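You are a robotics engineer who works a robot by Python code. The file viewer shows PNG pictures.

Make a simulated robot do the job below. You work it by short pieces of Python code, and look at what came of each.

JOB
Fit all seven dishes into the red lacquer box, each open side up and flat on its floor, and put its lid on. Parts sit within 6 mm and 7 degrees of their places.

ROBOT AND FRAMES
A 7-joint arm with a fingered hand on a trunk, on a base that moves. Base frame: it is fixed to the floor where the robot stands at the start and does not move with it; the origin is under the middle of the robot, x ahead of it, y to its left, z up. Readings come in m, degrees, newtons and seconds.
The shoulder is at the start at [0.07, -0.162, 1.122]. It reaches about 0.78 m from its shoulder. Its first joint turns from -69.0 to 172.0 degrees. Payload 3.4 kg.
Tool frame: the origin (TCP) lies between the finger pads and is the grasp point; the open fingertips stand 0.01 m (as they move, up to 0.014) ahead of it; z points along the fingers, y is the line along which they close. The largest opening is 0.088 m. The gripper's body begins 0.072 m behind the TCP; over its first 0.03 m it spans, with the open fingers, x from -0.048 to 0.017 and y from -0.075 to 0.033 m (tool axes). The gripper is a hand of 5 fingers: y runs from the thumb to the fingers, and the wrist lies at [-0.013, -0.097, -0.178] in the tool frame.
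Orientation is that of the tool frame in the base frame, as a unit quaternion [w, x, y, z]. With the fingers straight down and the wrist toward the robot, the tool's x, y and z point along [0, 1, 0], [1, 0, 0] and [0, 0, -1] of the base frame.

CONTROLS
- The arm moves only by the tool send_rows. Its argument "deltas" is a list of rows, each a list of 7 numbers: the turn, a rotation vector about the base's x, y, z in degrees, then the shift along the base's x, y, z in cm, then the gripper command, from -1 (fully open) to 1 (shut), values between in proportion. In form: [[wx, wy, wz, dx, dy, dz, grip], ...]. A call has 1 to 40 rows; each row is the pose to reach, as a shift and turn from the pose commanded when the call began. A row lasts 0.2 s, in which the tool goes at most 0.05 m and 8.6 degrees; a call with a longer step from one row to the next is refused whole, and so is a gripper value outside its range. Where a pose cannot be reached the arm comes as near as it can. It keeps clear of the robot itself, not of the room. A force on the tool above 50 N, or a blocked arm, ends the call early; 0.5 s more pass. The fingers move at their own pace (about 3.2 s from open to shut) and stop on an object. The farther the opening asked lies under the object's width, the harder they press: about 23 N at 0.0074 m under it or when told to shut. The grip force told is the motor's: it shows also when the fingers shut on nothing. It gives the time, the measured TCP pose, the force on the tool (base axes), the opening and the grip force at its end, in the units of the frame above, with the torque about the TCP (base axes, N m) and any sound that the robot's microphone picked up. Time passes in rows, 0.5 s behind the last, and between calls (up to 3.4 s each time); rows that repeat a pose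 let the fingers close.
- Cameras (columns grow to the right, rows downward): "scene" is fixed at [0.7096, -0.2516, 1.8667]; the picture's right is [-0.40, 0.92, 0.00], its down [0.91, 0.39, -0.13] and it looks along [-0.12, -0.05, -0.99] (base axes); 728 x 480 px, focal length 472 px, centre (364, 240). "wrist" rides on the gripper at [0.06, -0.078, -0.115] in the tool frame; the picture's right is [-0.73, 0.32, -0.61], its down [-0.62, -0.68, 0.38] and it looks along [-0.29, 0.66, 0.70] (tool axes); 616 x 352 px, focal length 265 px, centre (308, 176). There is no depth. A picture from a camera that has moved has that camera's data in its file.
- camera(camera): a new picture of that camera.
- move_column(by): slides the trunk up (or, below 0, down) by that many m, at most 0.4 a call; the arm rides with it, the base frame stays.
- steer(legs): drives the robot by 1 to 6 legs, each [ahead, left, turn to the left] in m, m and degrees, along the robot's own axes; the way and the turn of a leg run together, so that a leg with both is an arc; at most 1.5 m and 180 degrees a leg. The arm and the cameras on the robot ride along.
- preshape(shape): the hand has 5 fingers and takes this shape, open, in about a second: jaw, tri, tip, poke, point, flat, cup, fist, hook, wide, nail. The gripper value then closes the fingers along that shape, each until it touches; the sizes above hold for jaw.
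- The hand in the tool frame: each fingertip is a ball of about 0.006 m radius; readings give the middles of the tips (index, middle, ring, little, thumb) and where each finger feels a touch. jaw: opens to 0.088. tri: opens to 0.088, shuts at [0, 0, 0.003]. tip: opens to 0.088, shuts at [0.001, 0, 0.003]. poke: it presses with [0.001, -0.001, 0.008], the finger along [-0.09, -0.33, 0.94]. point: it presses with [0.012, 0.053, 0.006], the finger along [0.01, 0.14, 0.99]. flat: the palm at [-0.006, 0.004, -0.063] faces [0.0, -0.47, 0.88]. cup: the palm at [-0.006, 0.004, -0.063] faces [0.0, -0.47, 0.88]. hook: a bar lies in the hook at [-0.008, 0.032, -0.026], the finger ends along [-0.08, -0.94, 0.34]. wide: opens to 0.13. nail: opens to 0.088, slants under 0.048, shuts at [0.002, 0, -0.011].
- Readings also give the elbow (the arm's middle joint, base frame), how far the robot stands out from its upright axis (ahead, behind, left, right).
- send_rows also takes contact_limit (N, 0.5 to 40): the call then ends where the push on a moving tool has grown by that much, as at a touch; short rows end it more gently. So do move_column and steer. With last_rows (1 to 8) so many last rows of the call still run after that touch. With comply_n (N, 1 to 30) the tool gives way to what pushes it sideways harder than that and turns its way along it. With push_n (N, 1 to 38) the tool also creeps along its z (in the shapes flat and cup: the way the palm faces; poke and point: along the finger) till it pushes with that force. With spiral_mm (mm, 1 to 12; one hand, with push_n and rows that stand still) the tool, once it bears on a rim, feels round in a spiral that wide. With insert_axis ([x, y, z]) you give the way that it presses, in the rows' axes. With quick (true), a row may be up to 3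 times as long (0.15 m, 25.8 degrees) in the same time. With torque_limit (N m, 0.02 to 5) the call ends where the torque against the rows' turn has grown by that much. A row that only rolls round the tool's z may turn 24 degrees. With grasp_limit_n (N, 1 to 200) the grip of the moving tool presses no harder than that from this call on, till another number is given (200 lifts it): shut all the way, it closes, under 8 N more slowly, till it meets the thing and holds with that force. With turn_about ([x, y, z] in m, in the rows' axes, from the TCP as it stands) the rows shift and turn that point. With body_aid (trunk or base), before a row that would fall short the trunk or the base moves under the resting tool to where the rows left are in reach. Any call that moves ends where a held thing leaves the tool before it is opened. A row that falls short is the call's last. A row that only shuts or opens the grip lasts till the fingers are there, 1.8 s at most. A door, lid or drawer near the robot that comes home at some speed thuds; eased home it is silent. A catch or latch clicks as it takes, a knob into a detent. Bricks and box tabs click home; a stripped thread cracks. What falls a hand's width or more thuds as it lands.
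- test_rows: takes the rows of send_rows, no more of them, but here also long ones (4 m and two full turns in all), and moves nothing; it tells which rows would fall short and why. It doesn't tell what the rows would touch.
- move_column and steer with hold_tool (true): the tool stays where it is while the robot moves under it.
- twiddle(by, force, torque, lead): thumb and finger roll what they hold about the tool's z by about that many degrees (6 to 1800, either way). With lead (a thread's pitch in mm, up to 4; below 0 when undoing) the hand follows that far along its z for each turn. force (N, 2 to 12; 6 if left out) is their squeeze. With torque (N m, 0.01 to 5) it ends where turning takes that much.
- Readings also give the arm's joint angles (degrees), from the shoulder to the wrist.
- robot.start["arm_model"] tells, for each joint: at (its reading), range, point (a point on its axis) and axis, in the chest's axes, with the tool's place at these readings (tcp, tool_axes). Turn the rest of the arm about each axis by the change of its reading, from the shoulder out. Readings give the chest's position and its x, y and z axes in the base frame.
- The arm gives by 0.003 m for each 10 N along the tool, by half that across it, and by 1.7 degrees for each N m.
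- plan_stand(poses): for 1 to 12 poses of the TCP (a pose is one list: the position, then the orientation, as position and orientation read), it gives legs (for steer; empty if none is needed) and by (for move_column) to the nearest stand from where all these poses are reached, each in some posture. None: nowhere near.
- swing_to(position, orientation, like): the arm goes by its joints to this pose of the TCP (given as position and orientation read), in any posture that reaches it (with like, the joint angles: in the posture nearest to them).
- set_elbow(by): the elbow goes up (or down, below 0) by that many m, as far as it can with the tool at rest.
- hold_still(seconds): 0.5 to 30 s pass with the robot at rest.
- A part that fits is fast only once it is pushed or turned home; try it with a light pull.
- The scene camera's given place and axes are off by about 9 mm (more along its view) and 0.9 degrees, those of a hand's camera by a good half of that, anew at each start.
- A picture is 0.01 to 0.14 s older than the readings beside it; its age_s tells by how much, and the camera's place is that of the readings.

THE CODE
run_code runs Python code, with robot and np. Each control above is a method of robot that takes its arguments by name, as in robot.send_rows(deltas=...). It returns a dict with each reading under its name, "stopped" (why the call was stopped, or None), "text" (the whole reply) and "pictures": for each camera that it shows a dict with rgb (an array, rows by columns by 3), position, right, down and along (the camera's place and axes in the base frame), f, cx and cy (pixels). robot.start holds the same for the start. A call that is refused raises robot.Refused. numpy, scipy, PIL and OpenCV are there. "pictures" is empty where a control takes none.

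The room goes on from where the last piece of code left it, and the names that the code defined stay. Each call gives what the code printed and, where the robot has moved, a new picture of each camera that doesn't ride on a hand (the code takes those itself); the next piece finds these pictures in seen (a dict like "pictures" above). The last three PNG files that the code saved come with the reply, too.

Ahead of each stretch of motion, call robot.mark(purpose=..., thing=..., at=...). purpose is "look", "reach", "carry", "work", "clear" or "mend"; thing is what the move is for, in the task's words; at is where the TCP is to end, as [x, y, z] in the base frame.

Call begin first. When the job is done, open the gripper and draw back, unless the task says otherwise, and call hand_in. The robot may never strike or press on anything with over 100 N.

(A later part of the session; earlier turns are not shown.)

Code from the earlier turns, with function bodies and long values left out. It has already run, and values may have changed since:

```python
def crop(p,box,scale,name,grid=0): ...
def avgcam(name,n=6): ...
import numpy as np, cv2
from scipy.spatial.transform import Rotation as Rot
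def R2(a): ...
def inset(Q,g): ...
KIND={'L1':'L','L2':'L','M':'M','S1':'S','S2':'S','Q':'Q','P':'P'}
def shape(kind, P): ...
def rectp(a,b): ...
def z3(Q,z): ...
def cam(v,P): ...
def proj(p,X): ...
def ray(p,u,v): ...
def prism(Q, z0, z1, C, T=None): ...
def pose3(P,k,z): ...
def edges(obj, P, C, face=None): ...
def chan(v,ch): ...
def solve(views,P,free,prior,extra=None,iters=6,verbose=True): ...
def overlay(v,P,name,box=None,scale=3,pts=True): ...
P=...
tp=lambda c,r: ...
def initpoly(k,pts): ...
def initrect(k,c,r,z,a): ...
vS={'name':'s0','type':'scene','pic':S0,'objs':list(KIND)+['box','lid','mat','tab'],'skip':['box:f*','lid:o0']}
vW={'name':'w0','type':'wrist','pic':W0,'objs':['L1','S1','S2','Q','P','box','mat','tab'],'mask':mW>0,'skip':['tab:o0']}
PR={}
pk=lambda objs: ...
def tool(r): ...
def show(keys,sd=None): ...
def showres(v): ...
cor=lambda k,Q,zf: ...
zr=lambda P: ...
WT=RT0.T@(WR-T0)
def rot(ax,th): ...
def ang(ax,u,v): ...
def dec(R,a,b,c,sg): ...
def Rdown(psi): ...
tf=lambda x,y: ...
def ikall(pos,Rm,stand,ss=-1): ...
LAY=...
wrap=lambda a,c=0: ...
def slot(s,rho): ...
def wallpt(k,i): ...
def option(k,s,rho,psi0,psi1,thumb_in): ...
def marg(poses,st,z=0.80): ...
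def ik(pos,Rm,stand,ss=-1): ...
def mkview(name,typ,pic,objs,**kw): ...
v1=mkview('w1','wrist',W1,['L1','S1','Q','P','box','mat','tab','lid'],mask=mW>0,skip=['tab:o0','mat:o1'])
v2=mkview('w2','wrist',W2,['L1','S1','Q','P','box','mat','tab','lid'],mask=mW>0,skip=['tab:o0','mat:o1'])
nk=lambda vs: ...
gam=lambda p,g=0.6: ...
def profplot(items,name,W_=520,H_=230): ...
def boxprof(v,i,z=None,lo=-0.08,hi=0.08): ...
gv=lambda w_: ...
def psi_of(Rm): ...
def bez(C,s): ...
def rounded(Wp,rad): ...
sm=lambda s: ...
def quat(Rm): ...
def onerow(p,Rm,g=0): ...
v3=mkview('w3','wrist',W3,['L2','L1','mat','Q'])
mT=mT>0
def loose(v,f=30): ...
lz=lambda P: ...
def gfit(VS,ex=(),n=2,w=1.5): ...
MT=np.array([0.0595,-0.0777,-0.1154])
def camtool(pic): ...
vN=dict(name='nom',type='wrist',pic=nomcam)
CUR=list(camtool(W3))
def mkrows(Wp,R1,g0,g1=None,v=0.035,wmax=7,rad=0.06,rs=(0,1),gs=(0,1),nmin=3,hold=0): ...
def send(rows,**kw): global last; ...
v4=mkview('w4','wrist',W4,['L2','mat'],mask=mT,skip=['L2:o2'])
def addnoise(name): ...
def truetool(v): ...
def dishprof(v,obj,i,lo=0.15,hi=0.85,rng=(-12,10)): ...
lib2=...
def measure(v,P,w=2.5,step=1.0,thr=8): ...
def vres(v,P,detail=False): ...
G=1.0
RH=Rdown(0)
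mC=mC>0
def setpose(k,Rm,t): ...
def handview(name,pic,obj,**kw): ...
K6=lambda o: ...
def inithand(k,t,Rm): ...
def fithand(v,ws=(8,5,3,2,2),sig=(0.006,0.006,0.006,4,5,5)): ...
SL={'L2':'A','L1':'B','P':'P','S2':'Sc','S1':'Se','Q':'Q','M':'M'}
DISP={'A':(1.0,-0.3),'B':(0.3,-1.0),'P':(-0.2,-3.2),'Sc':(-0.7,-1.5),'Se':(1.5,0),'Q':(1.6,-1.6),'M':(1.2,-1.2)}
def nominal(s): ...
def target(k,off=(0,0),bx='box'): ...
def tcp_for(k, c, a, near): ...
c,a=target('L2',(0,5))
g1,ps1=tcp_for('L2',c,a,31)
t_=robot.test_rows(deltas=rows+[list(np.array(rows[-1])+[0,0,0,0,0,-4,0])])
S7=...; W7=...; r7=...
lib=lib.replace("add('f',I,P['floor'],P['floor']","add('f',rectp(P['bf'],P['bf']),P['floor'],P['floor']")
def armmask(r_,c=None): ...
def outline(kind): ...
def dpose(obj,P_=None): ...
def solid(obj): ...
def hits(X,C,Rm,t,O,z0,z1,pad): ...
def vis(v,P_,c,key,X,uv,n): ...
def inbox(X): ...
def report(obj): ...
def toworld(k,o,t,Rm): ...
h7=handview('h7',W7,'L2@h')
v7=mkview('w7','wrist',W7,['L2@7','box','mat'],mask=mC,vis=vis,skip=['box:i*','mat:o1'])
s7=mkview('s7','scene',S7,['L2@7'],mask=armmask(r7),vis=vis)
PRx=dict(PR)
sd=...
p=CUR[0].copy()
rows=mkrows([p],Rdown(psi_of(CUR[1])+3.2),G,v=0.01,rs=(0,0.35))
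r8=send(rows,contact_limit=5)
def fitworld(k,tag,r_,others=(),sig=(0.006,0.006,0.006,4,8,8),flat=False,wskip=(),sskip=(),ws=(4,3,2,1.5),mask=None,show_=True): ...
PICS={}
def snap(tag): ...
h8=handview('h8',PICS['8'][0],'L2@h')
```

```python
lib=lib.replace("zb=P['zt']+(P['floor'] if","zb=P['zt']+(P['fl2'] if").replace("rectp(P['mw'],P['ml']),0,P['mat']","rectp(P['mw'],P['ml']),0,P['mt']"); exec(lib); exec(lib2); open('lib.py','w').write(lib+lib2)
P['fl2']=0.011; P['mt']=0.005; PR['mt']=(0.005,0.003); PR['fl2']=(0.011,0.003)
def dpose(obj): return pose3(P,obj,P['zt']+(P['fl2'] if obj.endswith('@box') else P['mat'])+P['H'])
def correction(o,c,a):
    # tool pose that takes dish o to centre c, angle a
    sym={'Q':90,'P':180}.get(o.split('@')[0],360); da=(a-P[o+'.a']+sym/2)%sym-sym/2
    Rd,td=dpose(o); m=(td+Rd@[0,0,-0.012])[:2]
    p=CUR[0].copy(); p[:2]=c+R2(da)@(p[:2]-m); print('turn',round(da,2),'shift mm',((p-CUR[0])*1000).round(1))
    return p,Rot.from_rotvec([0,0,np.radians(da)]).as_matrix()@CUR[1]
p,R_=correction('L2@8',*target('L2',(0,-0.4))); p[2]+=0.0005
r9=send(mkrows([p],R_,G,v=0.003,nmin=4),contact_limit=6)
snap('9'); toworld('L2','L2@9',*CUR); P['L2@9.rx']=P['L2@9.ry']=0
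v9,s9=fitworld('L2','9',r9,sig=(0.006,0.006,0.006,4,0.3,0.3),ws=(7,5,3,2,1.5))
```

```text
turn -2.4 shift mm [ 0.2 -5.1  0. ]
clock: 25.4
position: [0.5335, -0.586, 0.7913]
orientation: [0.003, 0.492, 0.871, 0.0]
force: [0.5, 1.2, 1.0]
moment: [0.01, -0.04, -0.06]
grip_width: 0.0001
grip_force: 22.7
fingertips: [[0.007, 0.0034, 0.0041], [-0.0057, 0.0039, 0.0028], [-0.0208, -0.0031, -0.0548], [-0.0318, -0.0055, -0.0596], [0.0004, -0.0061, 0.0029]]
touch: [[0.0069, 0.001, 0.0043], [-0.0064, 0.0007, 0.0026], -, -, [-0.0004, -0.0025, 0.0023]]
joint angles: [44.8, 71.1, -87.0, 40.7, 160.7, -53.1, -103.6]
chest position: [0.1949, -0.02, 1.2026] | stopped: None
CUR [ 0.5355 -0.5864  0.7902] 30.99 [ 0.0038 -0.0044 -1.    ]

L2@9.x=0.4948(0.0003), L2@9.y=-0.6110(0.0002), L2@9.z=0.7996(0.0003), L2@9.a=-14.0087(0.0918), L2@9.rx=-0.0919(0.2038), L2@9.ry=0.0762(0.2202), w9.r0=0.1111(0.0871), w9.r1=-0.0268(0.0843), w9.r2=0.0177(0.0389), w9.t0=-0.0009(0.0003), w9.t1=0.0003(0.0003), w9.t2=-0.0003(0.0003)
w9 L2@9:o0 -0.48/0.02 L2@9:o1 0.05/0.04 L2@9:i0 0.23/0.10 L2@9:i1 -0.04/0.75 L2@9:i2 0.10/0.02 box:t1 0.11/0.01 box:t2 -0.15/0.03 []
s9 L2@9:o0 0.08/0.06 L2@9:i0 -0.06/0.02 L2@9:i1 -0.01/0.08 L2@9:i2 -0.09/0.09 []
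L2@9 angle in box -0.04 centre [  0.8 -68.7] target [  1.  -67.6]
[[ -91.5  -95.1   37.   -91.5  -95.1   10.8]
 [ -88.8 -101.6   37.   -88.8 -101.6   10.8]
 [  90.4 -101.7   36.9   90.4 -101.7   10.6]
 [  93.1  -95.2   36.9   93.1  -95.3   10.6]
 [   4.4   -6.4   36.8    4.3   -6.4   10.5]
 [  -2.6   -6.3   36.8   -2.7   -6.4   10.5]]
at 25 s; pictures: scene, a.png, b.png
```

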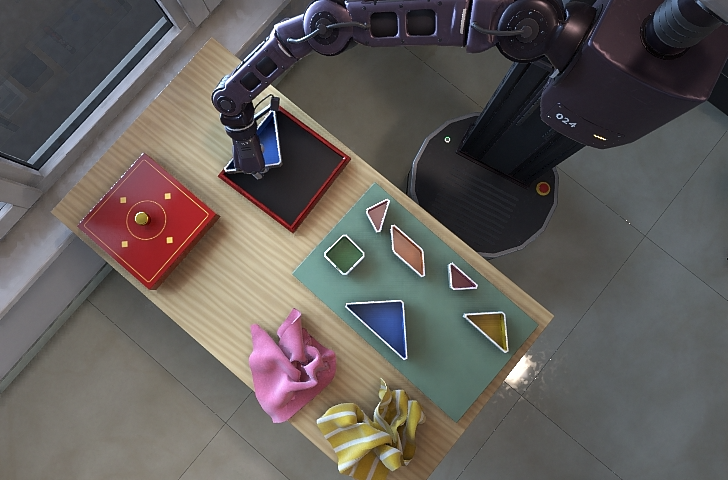

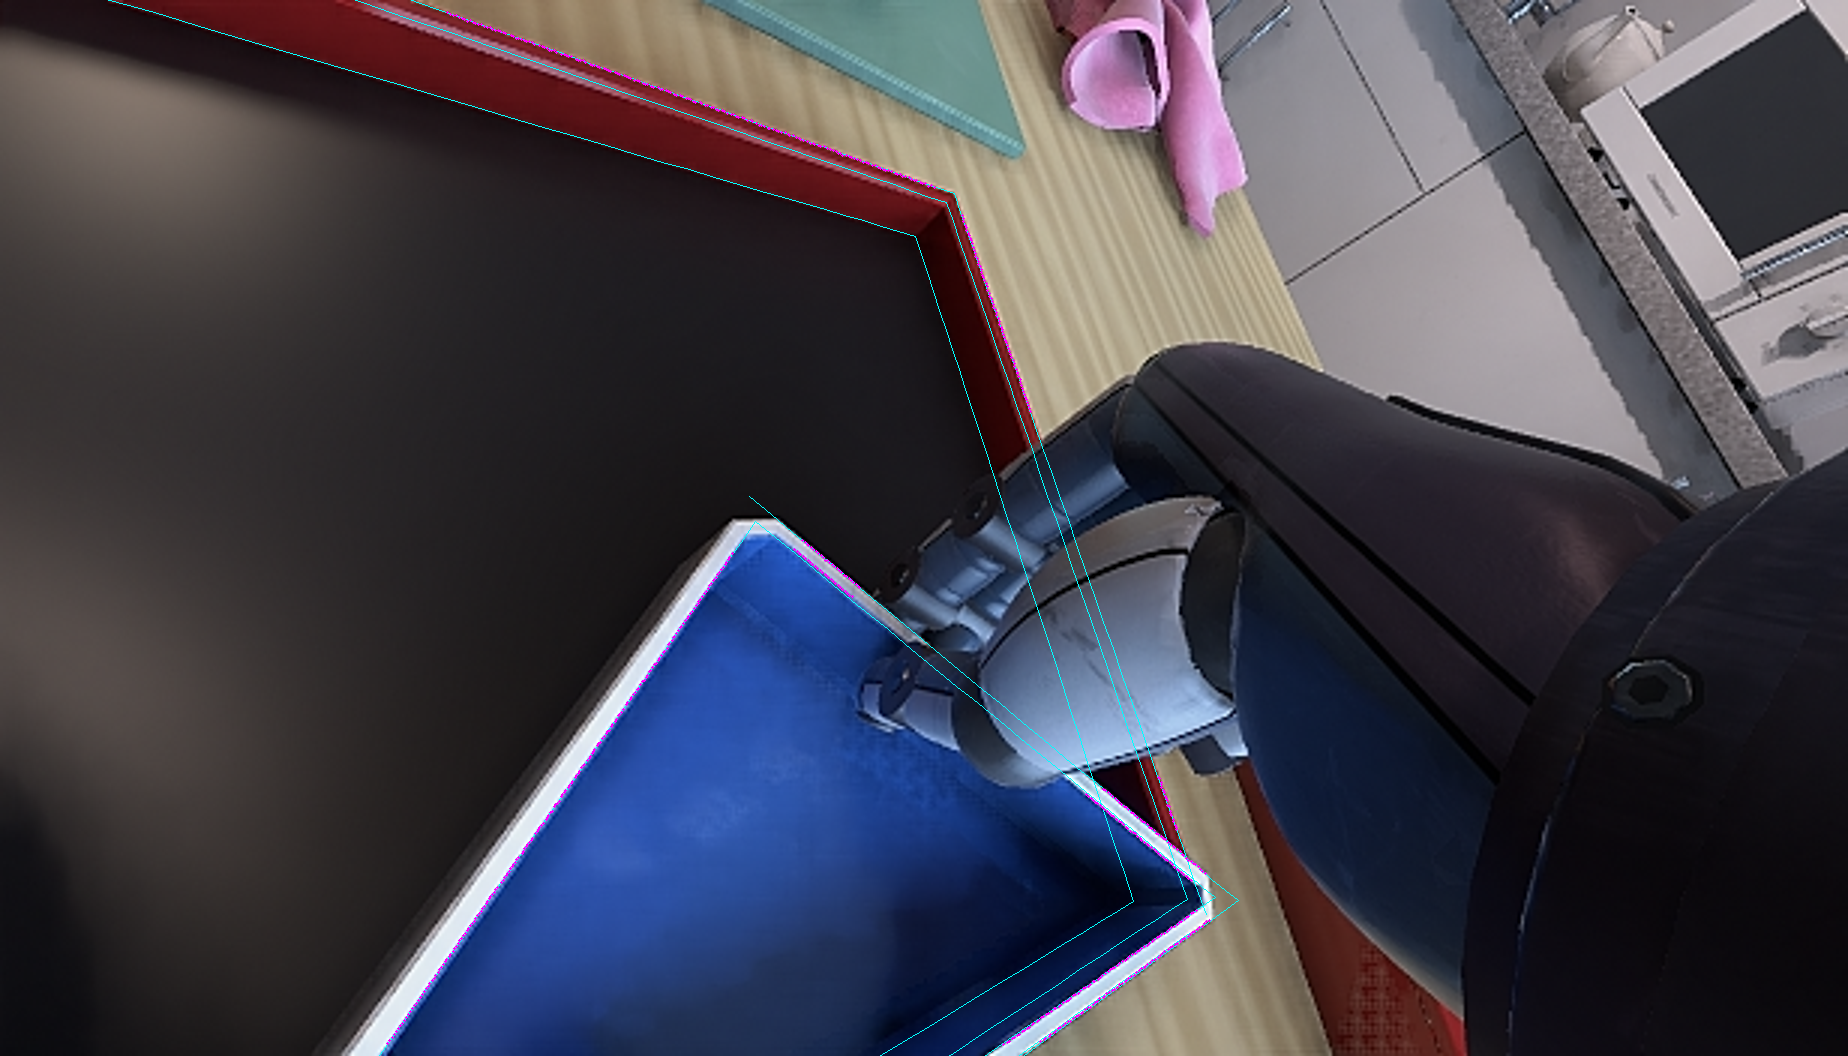

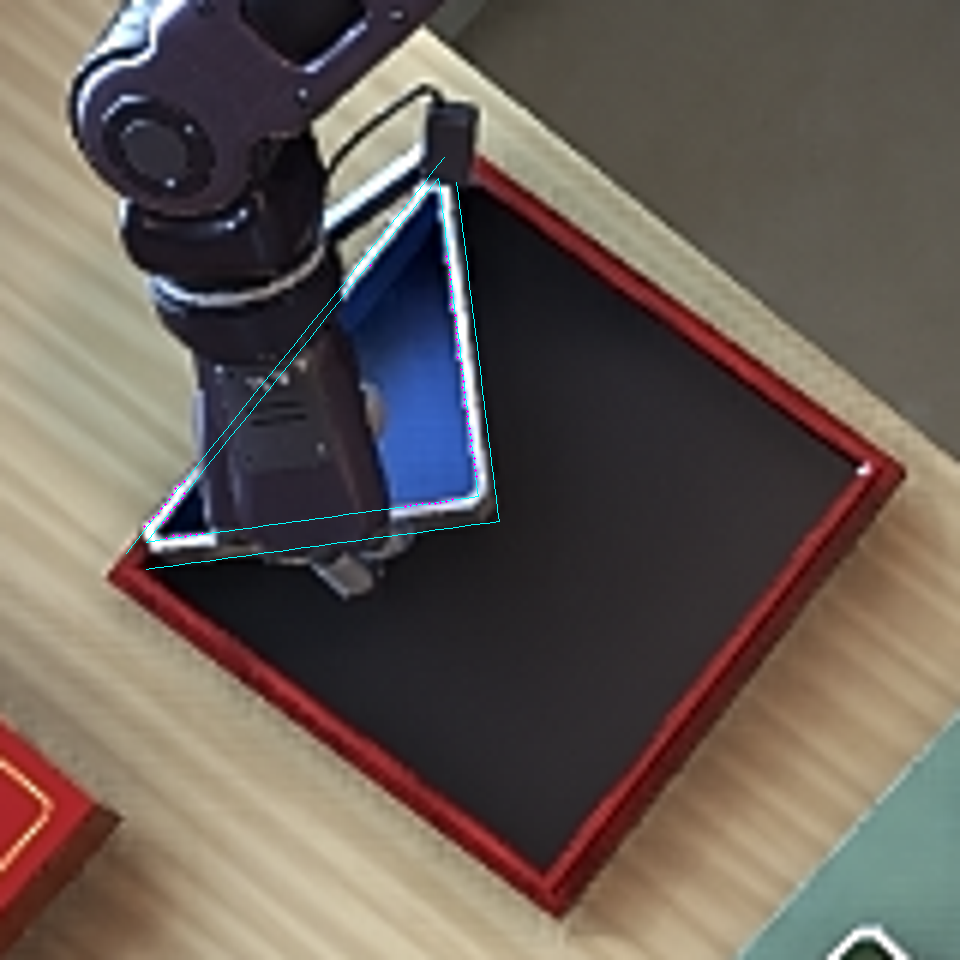

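```python
NAME={'L1':'second large blue triangular dish','L2':'large blue triangular dish','P':'orange parallelogram dish','S1':'small purple triangular dish','S2':'other small purple triangular dish','Q':'green square dish','M':'yellow triangular dish'}
fl=lambda p:[float(x) for x in p]
def release(k,w_=0.024,up=0.03):
    global G
    robot.mark(purpose='clear',thing=NAME[k],at=fl(CUR[0]+[0,0,up])); G=gv(w_)
    return send([[0,0,0,0,0,0,G]]+mkrows([CUR[0]+[0,0,up]],None,G,v=0.015))
def wallpt(k,i):
    Q=shape(KIND[k],P); a,b=Q[i],Q[(i+1)%len(Q)]; e=(b-a)/np.linalg.norm(b-a); n=np.array([e[1],-e[0]])
    return n*(a@n-0.00165),np.degrees(np.arctan2(n[1],n[0]))
def grasp(k,psi0,thumb_in):
    for i in range(len(shape(KIND[k],P))):
        g,n=wallpt(k,i); ps=wrap(n+P[k+'.a']+(0 if thumb_in else 180),psi0)
        if abs(ps-psi0)<10: return np.array([P[k+'.x'],P[k+'.y']])+R2(P[k+'.a'])@g+R2(ps)@[0.001,0],ps
def approach(k,psi0,thumb_in,depth,zt_=0.85,go=True,**kw):
    g,ps=grasp(k,psi0,thumb_in); zh=zr(P)+0.022
    rows=mkrows([(*CUR[0][:2],max(zt_,CUR[0][2])),(*g,zt_),(*g,zh)],Rdown(ps),G,v=0.045,wmax=7.5,rad=0.08,**kw)
    t_=robot.test_rows(deltas=rows+[list(np.array(rows[-1])+[0,0,0,0,0,-(2.2+depth*100),0])])['text'].split('\n')[0]; print(g,ps,len(rows),t_)
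    if go and t_.startswith('every'):
        robot.mark(purpose='reach',thing=NAME[k],at=fl([*g,zr(P)-depth])); return send(rows)
r10=release('L2'); snap('10')
r11=approach('L1',-19,1,0.004); snap('11')
def lookpick(k,tag,others=(),skip=()):
    v=mkview('w'+tag,'wrist',PICS[tag][0],[k,'mat']+list(others),mask=mT,vis=vis,skip=list(skip))
    for w_ in(7,5,3,2): measure(v,P,w=w_); solve([v],P,nk([v]),loose(v,1.5),iters=12,verbose=False)
    show(nk([v])); showres(v); overlay(v,P,'a.png',None,3); t,Rm=truetool(v); print('true tool',t,psi_of(Rm)); return v
v11=lookpick('L1','11'); crop(PICS['11'][1],(200,80,360,240),6,'b.png')
```

```text
clock: 28.1
position: [0.5347, -0.5836, 0.82]
orientation: [0.003, 0.492, 0.871, 0.0]
force: [-1.2, 0.5, 0.5]
moment: [0.0, 0.01, 0.01]
grip_width: 0.0277
grip_force: 0.1
fingertips: [[0.0072, 0.0179, 0.0028], [-0.007, 0.0185, 0.0026], [-0.021, -0.0062, -0.0465], [-0.0313, -0.0072, -0.052], [0.0004, -0.0192, 0.0021]]
joint angles: [40.5, 76.5, -75.0, 49.9, 150.0, -52.0, -95.6]
chest position: [0.1948, -0.0203, 1.2023] | stopped: None
CUR [ 0.536  -0.5849  0.8194] 31.03 [ 0.0045 -0.003  -1.    ]

[ 0.7806 -0.2   ] -18.690739650788146 17 every row is in reach
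clock: 32.6
position: [0.7821, -0.1991, 0.8225]
orientation: [-0.001, 0.811, 0.585, 0.004]
force: [-0.1, -0.2, -0.1]
moment: [0.03, 0.02, 0.03]
grip_width: 0.0277
grip_force: 0.1
fingertips: [[0.0072, 0.0179, 0.0028], [-0.007, 0.0185, 0.0026], [-0.021, -0.0062, -0.0465], [-0.0313, -0.0072, -0.052], [0.0004, -0.0192, 0.0021]]
joint angles: [57.7, 30.2, -77.5, 78.8, 28.0, -65.0, 72.6]
chest position: [0.1953, -0.0194, 1.203] | stopped: None
CUR [ 0.7816 -0.1997  0.8238] -18.62 [ 0.0012  0.0071 -1.    ]

w11.r0=0.1150, w11.r1=0.0801, w11.r2=-0.0610, w11.t0=0.0002, w11.t1=-0.0004, w11.t2=0.0013
w11 L1:o0 -0.35/0.05 L1:o2 -0.25/0.01 L1:i0 0.47/0.04 L1:i1 0.06/0.05 L1:i2 0.27/0.05 []
true tool [ 0.7829 -0.2004  0.8235] -18.542697917076016
at 33 s; pictures: scene, a.png, b.png
```

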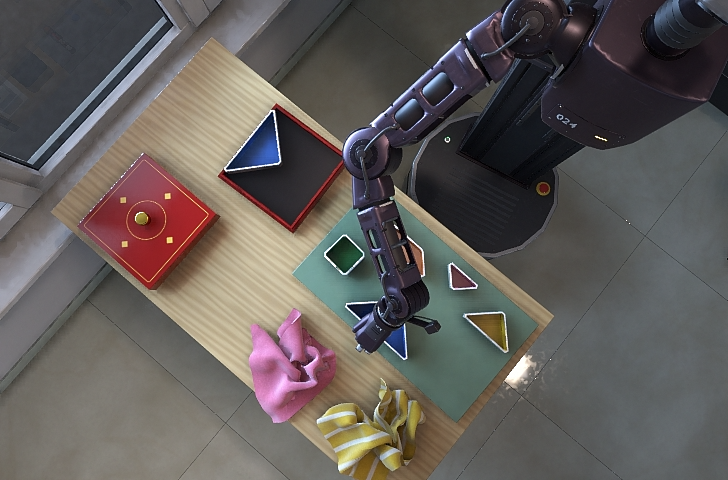

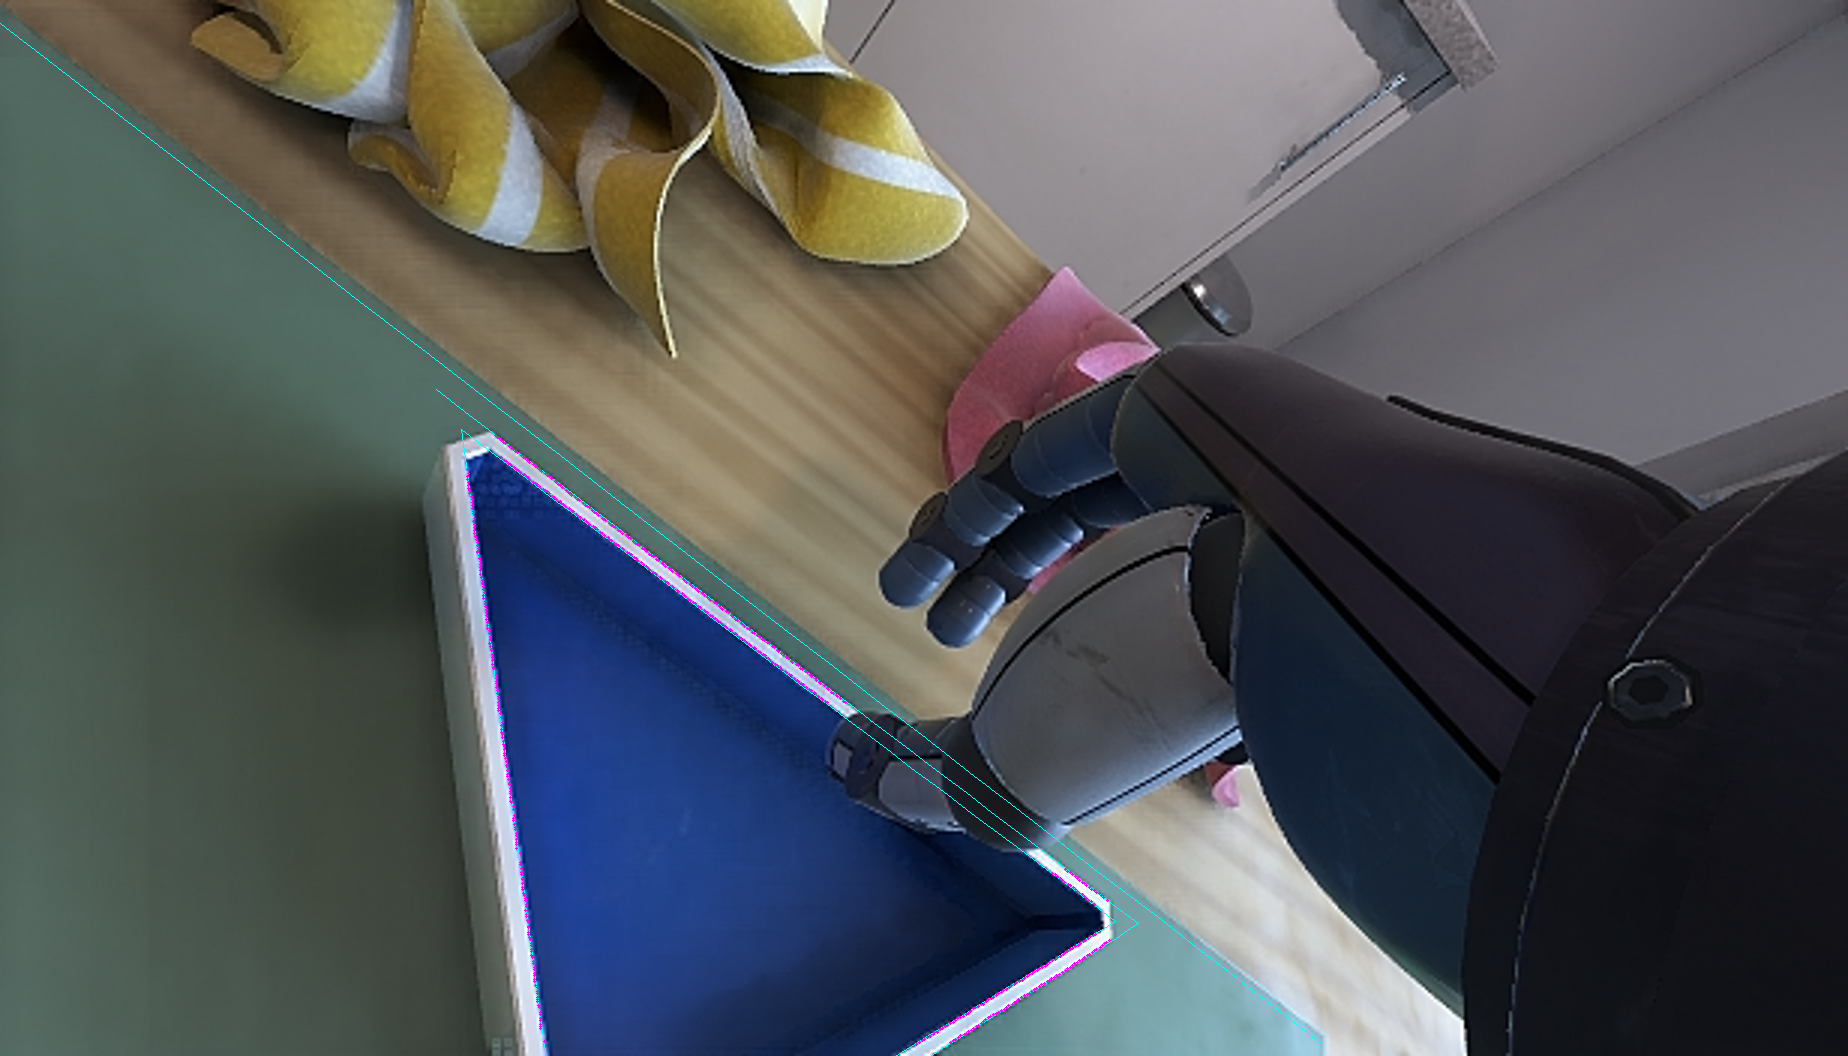

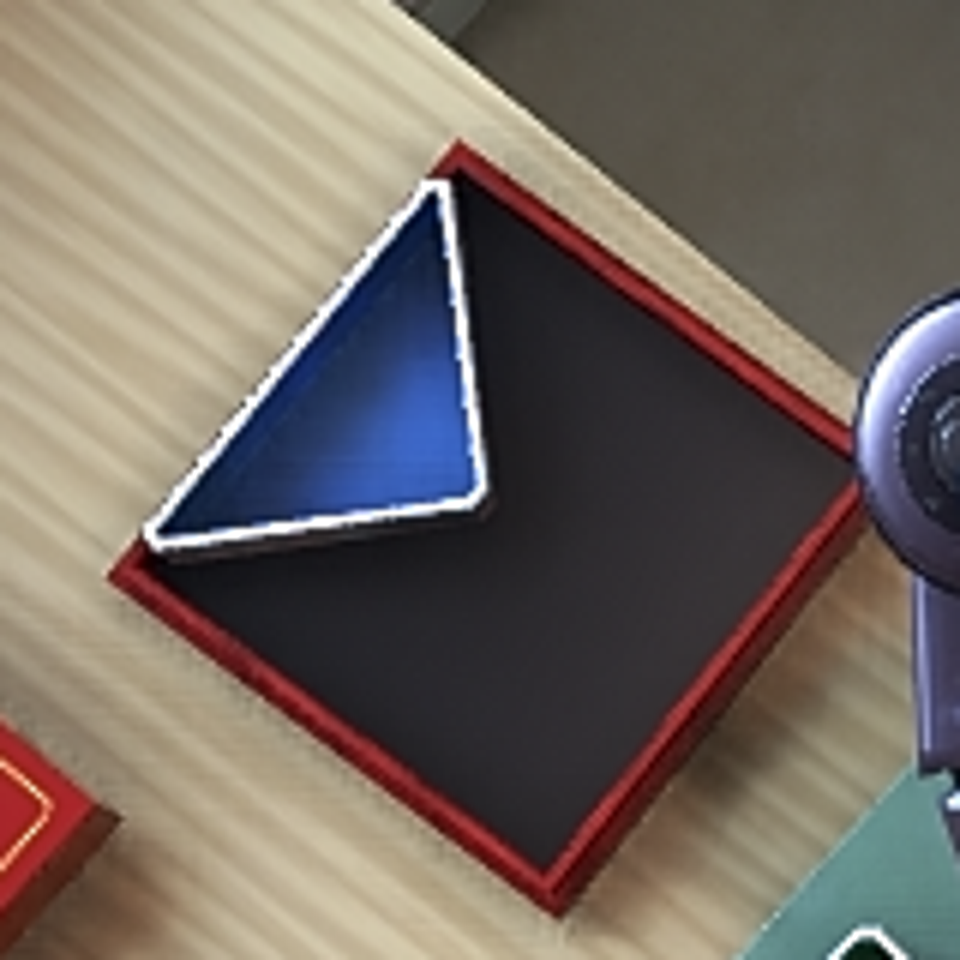

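```python
for q in 'xya': P['L2@box.'+q]=P['L2@9.'+q]
def prune(s):
    for key in list(s['obs']):
        if ':o' in key and key.split(':')[0].split('@')[0] in KIND and s['obs'][key][1]: del s['obs'][key]
v10=mkview('w10','wrist',PICS['10'][0],['L2@box','box','mat'],mask=mT,vis=vis,skip=['box:i*'])
for w_ in(4,3,2): measure(v10,P,w=w_); solve([v10],P,nk([v10]),PR,verbose=False)
s11=mkview('s11','scene',PICS['11'][1],['L2@box','box'],mask=armmask(r11),vis=vis,skip=['box:f*','L2@box:o1','L2@box:o2']); measure(s11,P,w=2)
measure(v11,P,w=5)
v7b=mkview('w7','wrist',W7,['box','mat'],mask=mC,vis=vis,occ=['L2@7'],skip=['box:i*']); measure(v7b,P,w=2)
VS=[vS,vW,v1,v2,v3,v4,vN,v7b,v10,s11,v11]; PR['bf']=(0.2015,0.001); PR['mat']=(0.011,0.003)
EX=['mt','fl2','bf']+pk(['L2@box'])
sd=gfit(VS,EX,n=3,w=2); show([k for k in sd if k[0]!='w' or k[1] in 'ra'],sd)
for v in(v7b,v10,s11,v11): showres(v)
report('L2@box'); print(truetool(v11)[0],grasp('L1',-19,1),zr(P))
overlay(v10,P,'a.png',None,3)
```

```text
cost 230.6
cost 230.4
cost 231.4
L1.x=0.7499(0.0006), L1.y=-0.1898(0.0008), L1.a=71.3832(0.0909), L2.x=0.7574(0.0008), L2.y=-0.0281(0.0010), L2.a=-108.5993(0.0897), M.x=0.6670(0.0009), M.y=0.0340(0.0011), M.a=71.2882(0.1635), S1.x=0.5319(0.0007), S1.y=-0.2960(0.0007), S1.a=-174.2452(0.1109), S2.x=0.5956(0.0008), S2.y=-0.0688(0.0010), S2.a=-108.5488(0.1747), Q.x=0.6466(0.0006), Q.y=-0.3302(0.0007), Q.a=-111.7850(0.1257), P.x=0.5824(0.0007), P.y=-0.2018(0.0008), P.a=-108.6424(0.1026), box.x=0.5112(0.0007), box.y=-0.5445(0.0007), box.a=-13.8918(0.0867), lid.x=0.7508(0.0008), lid.y=-0.7767(0.0008), lid.a=-16.7859(0.0945), mat.x=0.6760(0.0007), mat.y=-0.1436(0.0008), mat.a=-18.6331(0.0860), tab.x=0.7047(0.0006), tab.y=-0.4225(0.0007), tab.a=-16.7804(0.0875), hL=0.0987(0.0002), hM=0.0693(0.0005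), hS=0.0482(0.0002), aQ=0.0690(0.0002), bP=0.0982(0.0003), hP=0.0486(0.0002), bo=0.2247(0.0005), bi=0.2020(0.0004), bl=0.2123(0.0004), lo=0.2252(0.0007), lg=0.2020(0.0005), mw=0.2899(0.0006), ml=0.5006(0.0009), tw=0.5706(0.0012), tl=1.0611(0.0019), lH=0.0354(0.0005), zt=0.7626(0.0017), scene.r0=-0.9498(0.0536), scene.r1=-0.0372(0.0531), scene.r2=0.2295(0.0852), scene.t0=-0.0023(0.0012), scene.t1=-0.0034(0.0012), scene.t2=0.0070(0.0024), wrist.r0=0.2087(0.0902), wrist.r1=-0.1320(0.0777), wrist.r2=-0.5982(0.0879), wrist.t0=0.0014(0.0010), wrist.t1=0.0027(0.0008), wrist.t2=-0.0078(0.0016), H=0.0260(0.0003), bH=0.0225(0.0003), bS=0.0109(0.0007), floor=0.0063(0.0006), mat=0.0115(0.0005), scene.bw=0.0900(0.0273), wrist.bw=0.0150(0.0258), scene.bb=-0.0239(0.0837), wrist.bb=-0.0302(0.0898), tipdz=-0.0003(0.0014), tab.z=0.7607(0.0018), mt=0.0058(0.0005), fl2=0.0112(0.0006), bf=0.2018(0.0007), L2@box.x=0.4955(0.0008), L2@box.y=-0.6110(0.0007), L2@box.a=-13.8854(0.1064)
w7 box:t1 -0.13/0.00 box:t2 0.18/0.01 box:f1 0.11/0.02 box:f2 -0.68/0.01 mat:o0 -0.06/0.01 mat:o1 -0.01/0.02 []
w10 L2@box:o0 -0.34/0.01 L2@box:o1 -0.15/0.06 L2@box:i0 0.04/0.08 L2@box:i1 0.15/0.61 L2@box:i2 0.13/0.01 box:t1 -0.03/0.01 box:t2 0.16/0.02 box:f1 0.15/0.01 box:f2 -0.70/0.02 mat:o0 0.02/0.01 mat:o1 0.01/0.02 []
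s11 L2@box:o0 0.11/0.02 L2@box:i0 -0.10/0.02 L2@box:i1 -0.07/0.04 L2@box:i2 -0.15/0.05 box:o1 -0.16/0.00 box:o2 0.11/0.06 box:s0 0.00/0.02 box:s3 0.03/0.01 box:l1 0.06/0.03 box:l2 -0.07/0.02 box:i1 0.05/0.05 box:i2 -0.00/0.01 box:i3 0.01/0.02 []
w11 L1:o0 -0.40/0.02 L1:o2 -0.25/0.02 L1:i0 0.42/0.07 L1:i1 0.12/0.05 L1:i2 0.28/0.06 mat:o1 0.06/0.01 []
L2@box angle in box 0.01 centre [  0.7 -68.2] target [  1.  -67.6]
[[ -91.5  -94.7   37.2  -91.5  -94.7   11.2]
 [ -88.8 -101.1   37.2  -88.8 -101.1   11.2]
 [  90.3 -101.1   37.2   90.3 -101.1   11.2]
 [  92.9  -94.6   37.2   92.9  -94.6   11.2]
 [   4.2   -5.9   37.2    4.2   -5.9   11.2]
 [  -2.8   -5.9   37.2   -2.8   -5.9   11.2]]
[ 0.7825 -0.2001  0.8234] (array([ 0.7805, -0.2001]), np.float64(-18.616818483405268)) 0.8001197627028277
at 33 s; pictures: a.png
```

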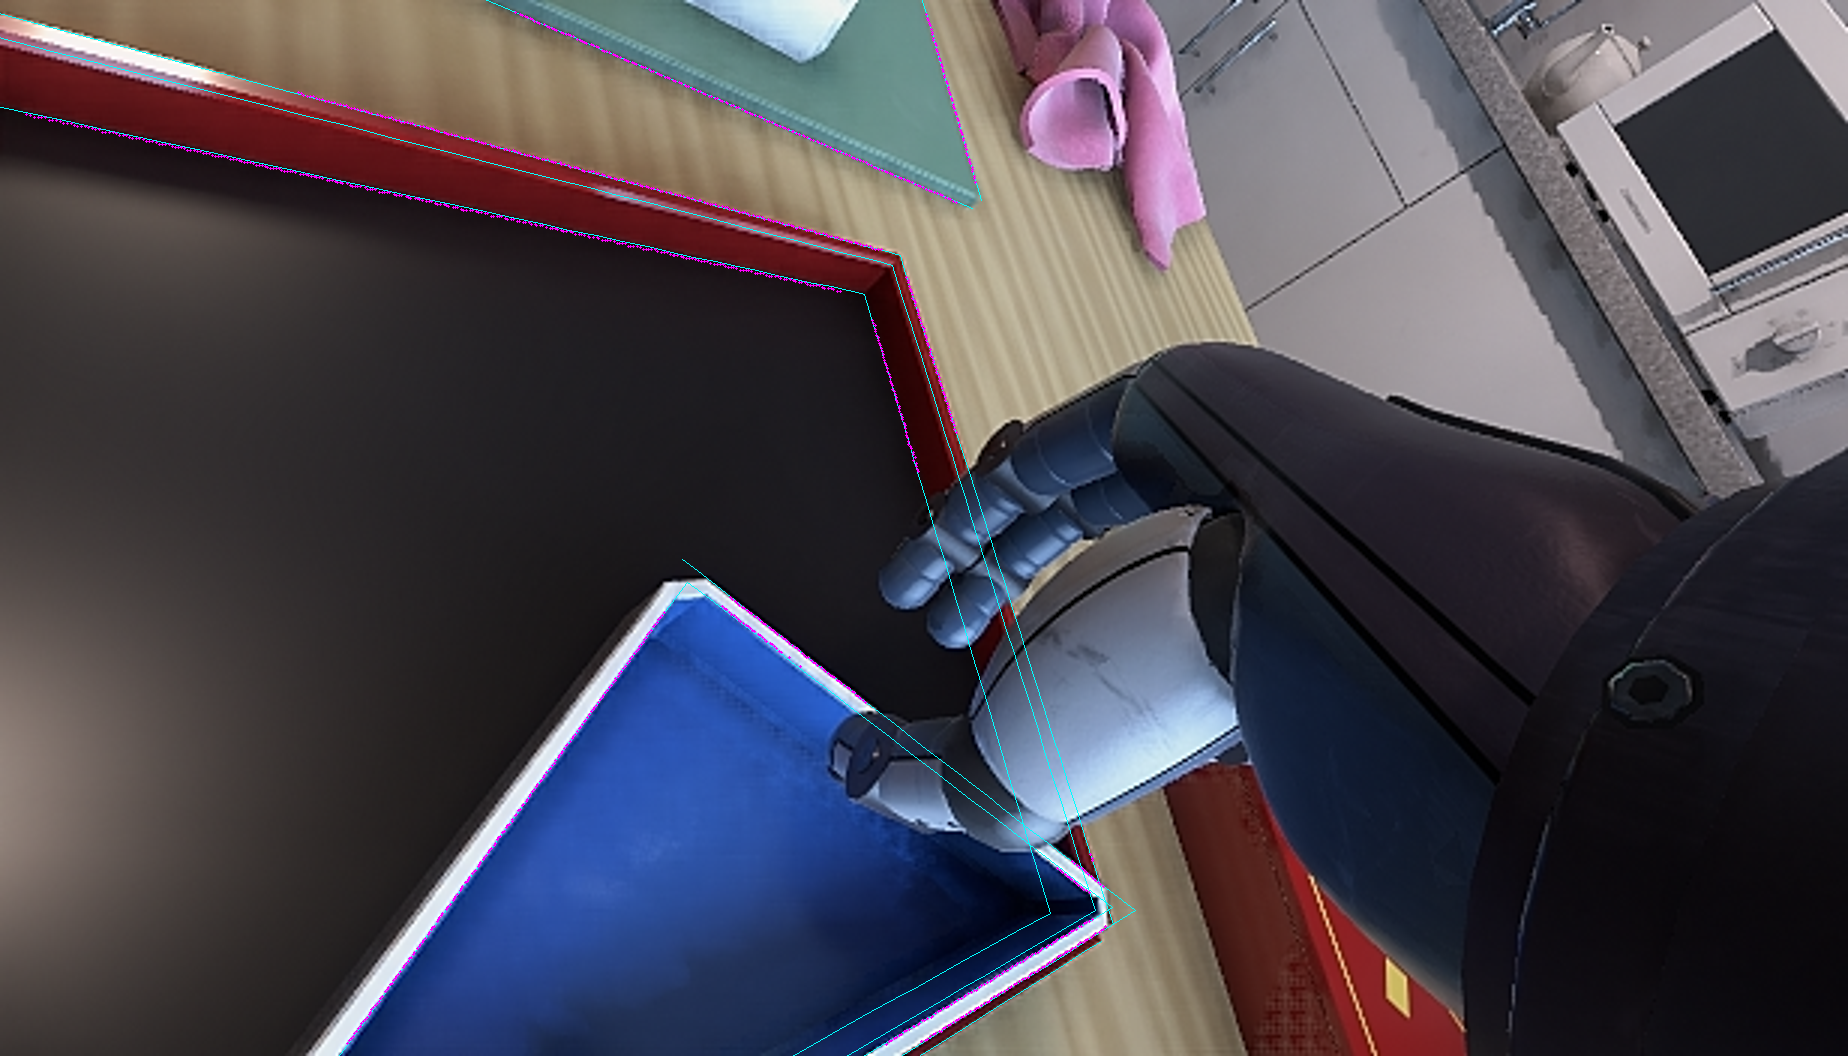

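```python
def pick(k,v,psi0,thumb_in,depth):
    global G
    t,Rm=truetool(v); CUR[0]=t; CUR[1]=Rm; g,ps=grasp(k,psi0,thumb_in)
    rows=mkrows([(*g,zr(P)+0.012),(*g,zr(P)-depth)],Rdown(ps),G,v=0.01,rad=0.01); rows.append(rows[-1][:6]+[1.0]); G=1.0
    r_=send(rows); inithand(k,np.array([*g,zr(P)-depth]),Rdown(ps)); return r_
def carry(k,near,off,zh,zt_=0.865,tilt=0,go=True,**kw):
    c,a=target(k,off); g,ps=tcp_for(k,c,a,near); R_=Rdown(ps)@Rot.from_rotvec([np.radians(tilt),0,0]).as_matrix()
    rows=mkrows([(*CUR[0][:2],zt_),(*g,zt_),(*g,zh)],R_,G,v=0.04,wmax=7,rad=0.05,rs=(0.1,0.95),**kw)
    t_=robot.test_rows(deltas=rows+[list(np.array(rows[-1])+[0,0,0,0,0,(0.79-zh)*100,0])])['text'].split('\n')[0]; print(g,ps,len(rows),t_)
    if go and t_.startswith('every'):
        robot.mark(purpose='carry',thing=NAME[k],at=fl([*g,0.794])); return send(rows)
def held(r_): return r_['grip_force']>10 and 'touch' in r_ and r_['text'].split('touch:')[1].split('\n')[0].count('[')>=4
r12=pick('L1',v11,-19,1,0.004); snap('12')
h12=handview('h12',PICS['12'][0],'L1@h'); fithand(h12,sig=(0.004,0.004,0.004,3,1,1))
if held(r12):
    r13=carry('L1',-14,(-4.5,6),0.845); snap('13')
    h13=handview('h13',PICS['13'][0],'L1@h'); fithand(h13,ws=(14,10,7,5,3,2,2),sig=(0.006,0.006,0.006,4,8,8)); toworld('L1','L1@13',*CUR)
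    v13,s13=fitworld('L1','13',r13,['L2@box'])
```

```text
clock: 35.7
position: [0.778, -0.1985, 0.7957]
orientation: [0.001, 0.811, 0.585, -0.002]
force: [0.3, 0.7, 0.6]
moment: [0.02, -0.05, 0.04]
grip_width: 0.0016
grip_force: 23.2
fingertips: [[0.0059, 0.0053, 0.0026], [-0.0056, 0.0049, 0.0016], [-0.021, -0.0051, -0.0476], [-0.0298, -0.0068, -0.0548], [0.0001, -0.0061, 0.0016]]
touch: [[0.006, 0.0013, 0.0039], [-0.0053, 0.0009, 0.0014], -, -, [0.0001, -0.0027, 0.0025]]
joint angles: [55.2, 28.5, -78.1, 75.0, 25.5, -62.1, 73.1]
chest position: [0.1955, -0.0194, 1.203] | stopped: None
CUR [ 0.7779 -0.1998  0.7955] -18.6 [-0.004  -0.0032 -1.    ]

L1@h.x=-0.0327(0.0002), L1@h.y=0.0009(0.0003), L1@h.z=0.0041(0.0003), L1@h.a=90.0261(0.1680), L1@h.rx=0.4368(0.2491), L1@h.ry=-0.5300(0.6906)
h12 L1@h:o0 -0.44/0.08 L1@h:o1 -0.57/0.01 L1@h:o2 -0.36/0.02 L1@h:i0 0.52/0.11 L1@h:i1 0.76/0.01 L1@h:i2 0.36/0.02 []
[ 0.605  -0.5636] -13.917937235647685 18 every row is in reach
clock: 40.3
position: [0.6049, -0.5651, 0.8441]
orientation: [0.003, 0.786, 0.618, 0.001]
force: [0.1, 0.7, -2.3]
moment: [-0.02, -0.04, 0.01]
grip_width: 0.0001
grip_force: 23.0
fingertips: [[0.0068, 0.0024, 0.0041], [-0.0075, 0.0041, 0.0021], [-0.0213, -0.004, -0.055], [-0.0313, -0.0053, -0.0584], [0.0003, -0.0075, 0.0018]]
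touch: [[0.0068, -0.0003, 0.0048], [-0.0094, 0.0007, 0.0022], -, -, [0.0, -0.0024, 0.0009]]
joint angles: [47.5, 80.4, -77.2, 77.5, 80.8, -23.1, 12.3]
chest position: [0.1952, -0.0217, 1.2021] | stopped: None
CUR [ 0.6042 -0.5647  0.8447] -14.0 [ 0.0026 -0.004  -1.    ]

L1@h.x=-0.0334(0.0006), L1@h.y=-0.0005(0.0012), L1@h.z=0.0018(0.0006), L1@h.a=93.8595(0.6822), L1@h.rx=-1.6511(1.2459), L1@h.ry=-3.3580(2.8209)
h13 L1@h:o0 -0.25/0.02 L1@h:o2 -0.41/0.04 L1@h:i0 0.25/0.02 L1@h:i1 0.03/0.02 L1@h:i2 0.49/0.01 []
L1@13.x=0.5715(0.0003), L1@13.y=-0.5595(0.0004), L1@13.z=0.8462(0.0008), L1@13.a=80.4372(0.1292), L1@13.rx=-2.3471(0.2063), L1@13.ry=-5.4796(0.7553), w13.r0=0.0057(0.1282), w13.r1=0.1336(0.1584), w13.r2=-0.0985(0.1339), w13.t0=0.0010(0.0006), w13.t1=0.0003(0.0005), w13.t2=0.0008(0.0005)
w13 L1@13:o0 -0.33/0.00 L1@13:o2 -0.33/0.02 L1@13:i0 0.35/0.01 L1@13:i1 0.13/0.01 L1@13:i2 0.38/0.02 box:s2 0.09/0.00 []
s13 L1@13:o2 0.05/0.06 L1@13:i0 0.08/0.03 L1@13:i1 -0.00/0.00 []
L1@13 angle in box 94.33 centre [62.1 -0. ] target [67.6 -1. ]
[[ 95.2 -90.   88.5  97.8 -90.4  62.6]
 [101.4 -86.8  89.  104.1 -87.2  63.2]
 [ 88.1  91.7  84.7  90.8  91.3  58.8]
 [ 81.5  93.9  83.9  84.2  93.5  58.1]
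 [  0.1  -1.3  77.2   2.7  -1.7  51.3]
 [  0.6  -8.3  77.3   3.3  -8.7  51.5]]
at 40 s; pictures: scene, a.png, b.png
```

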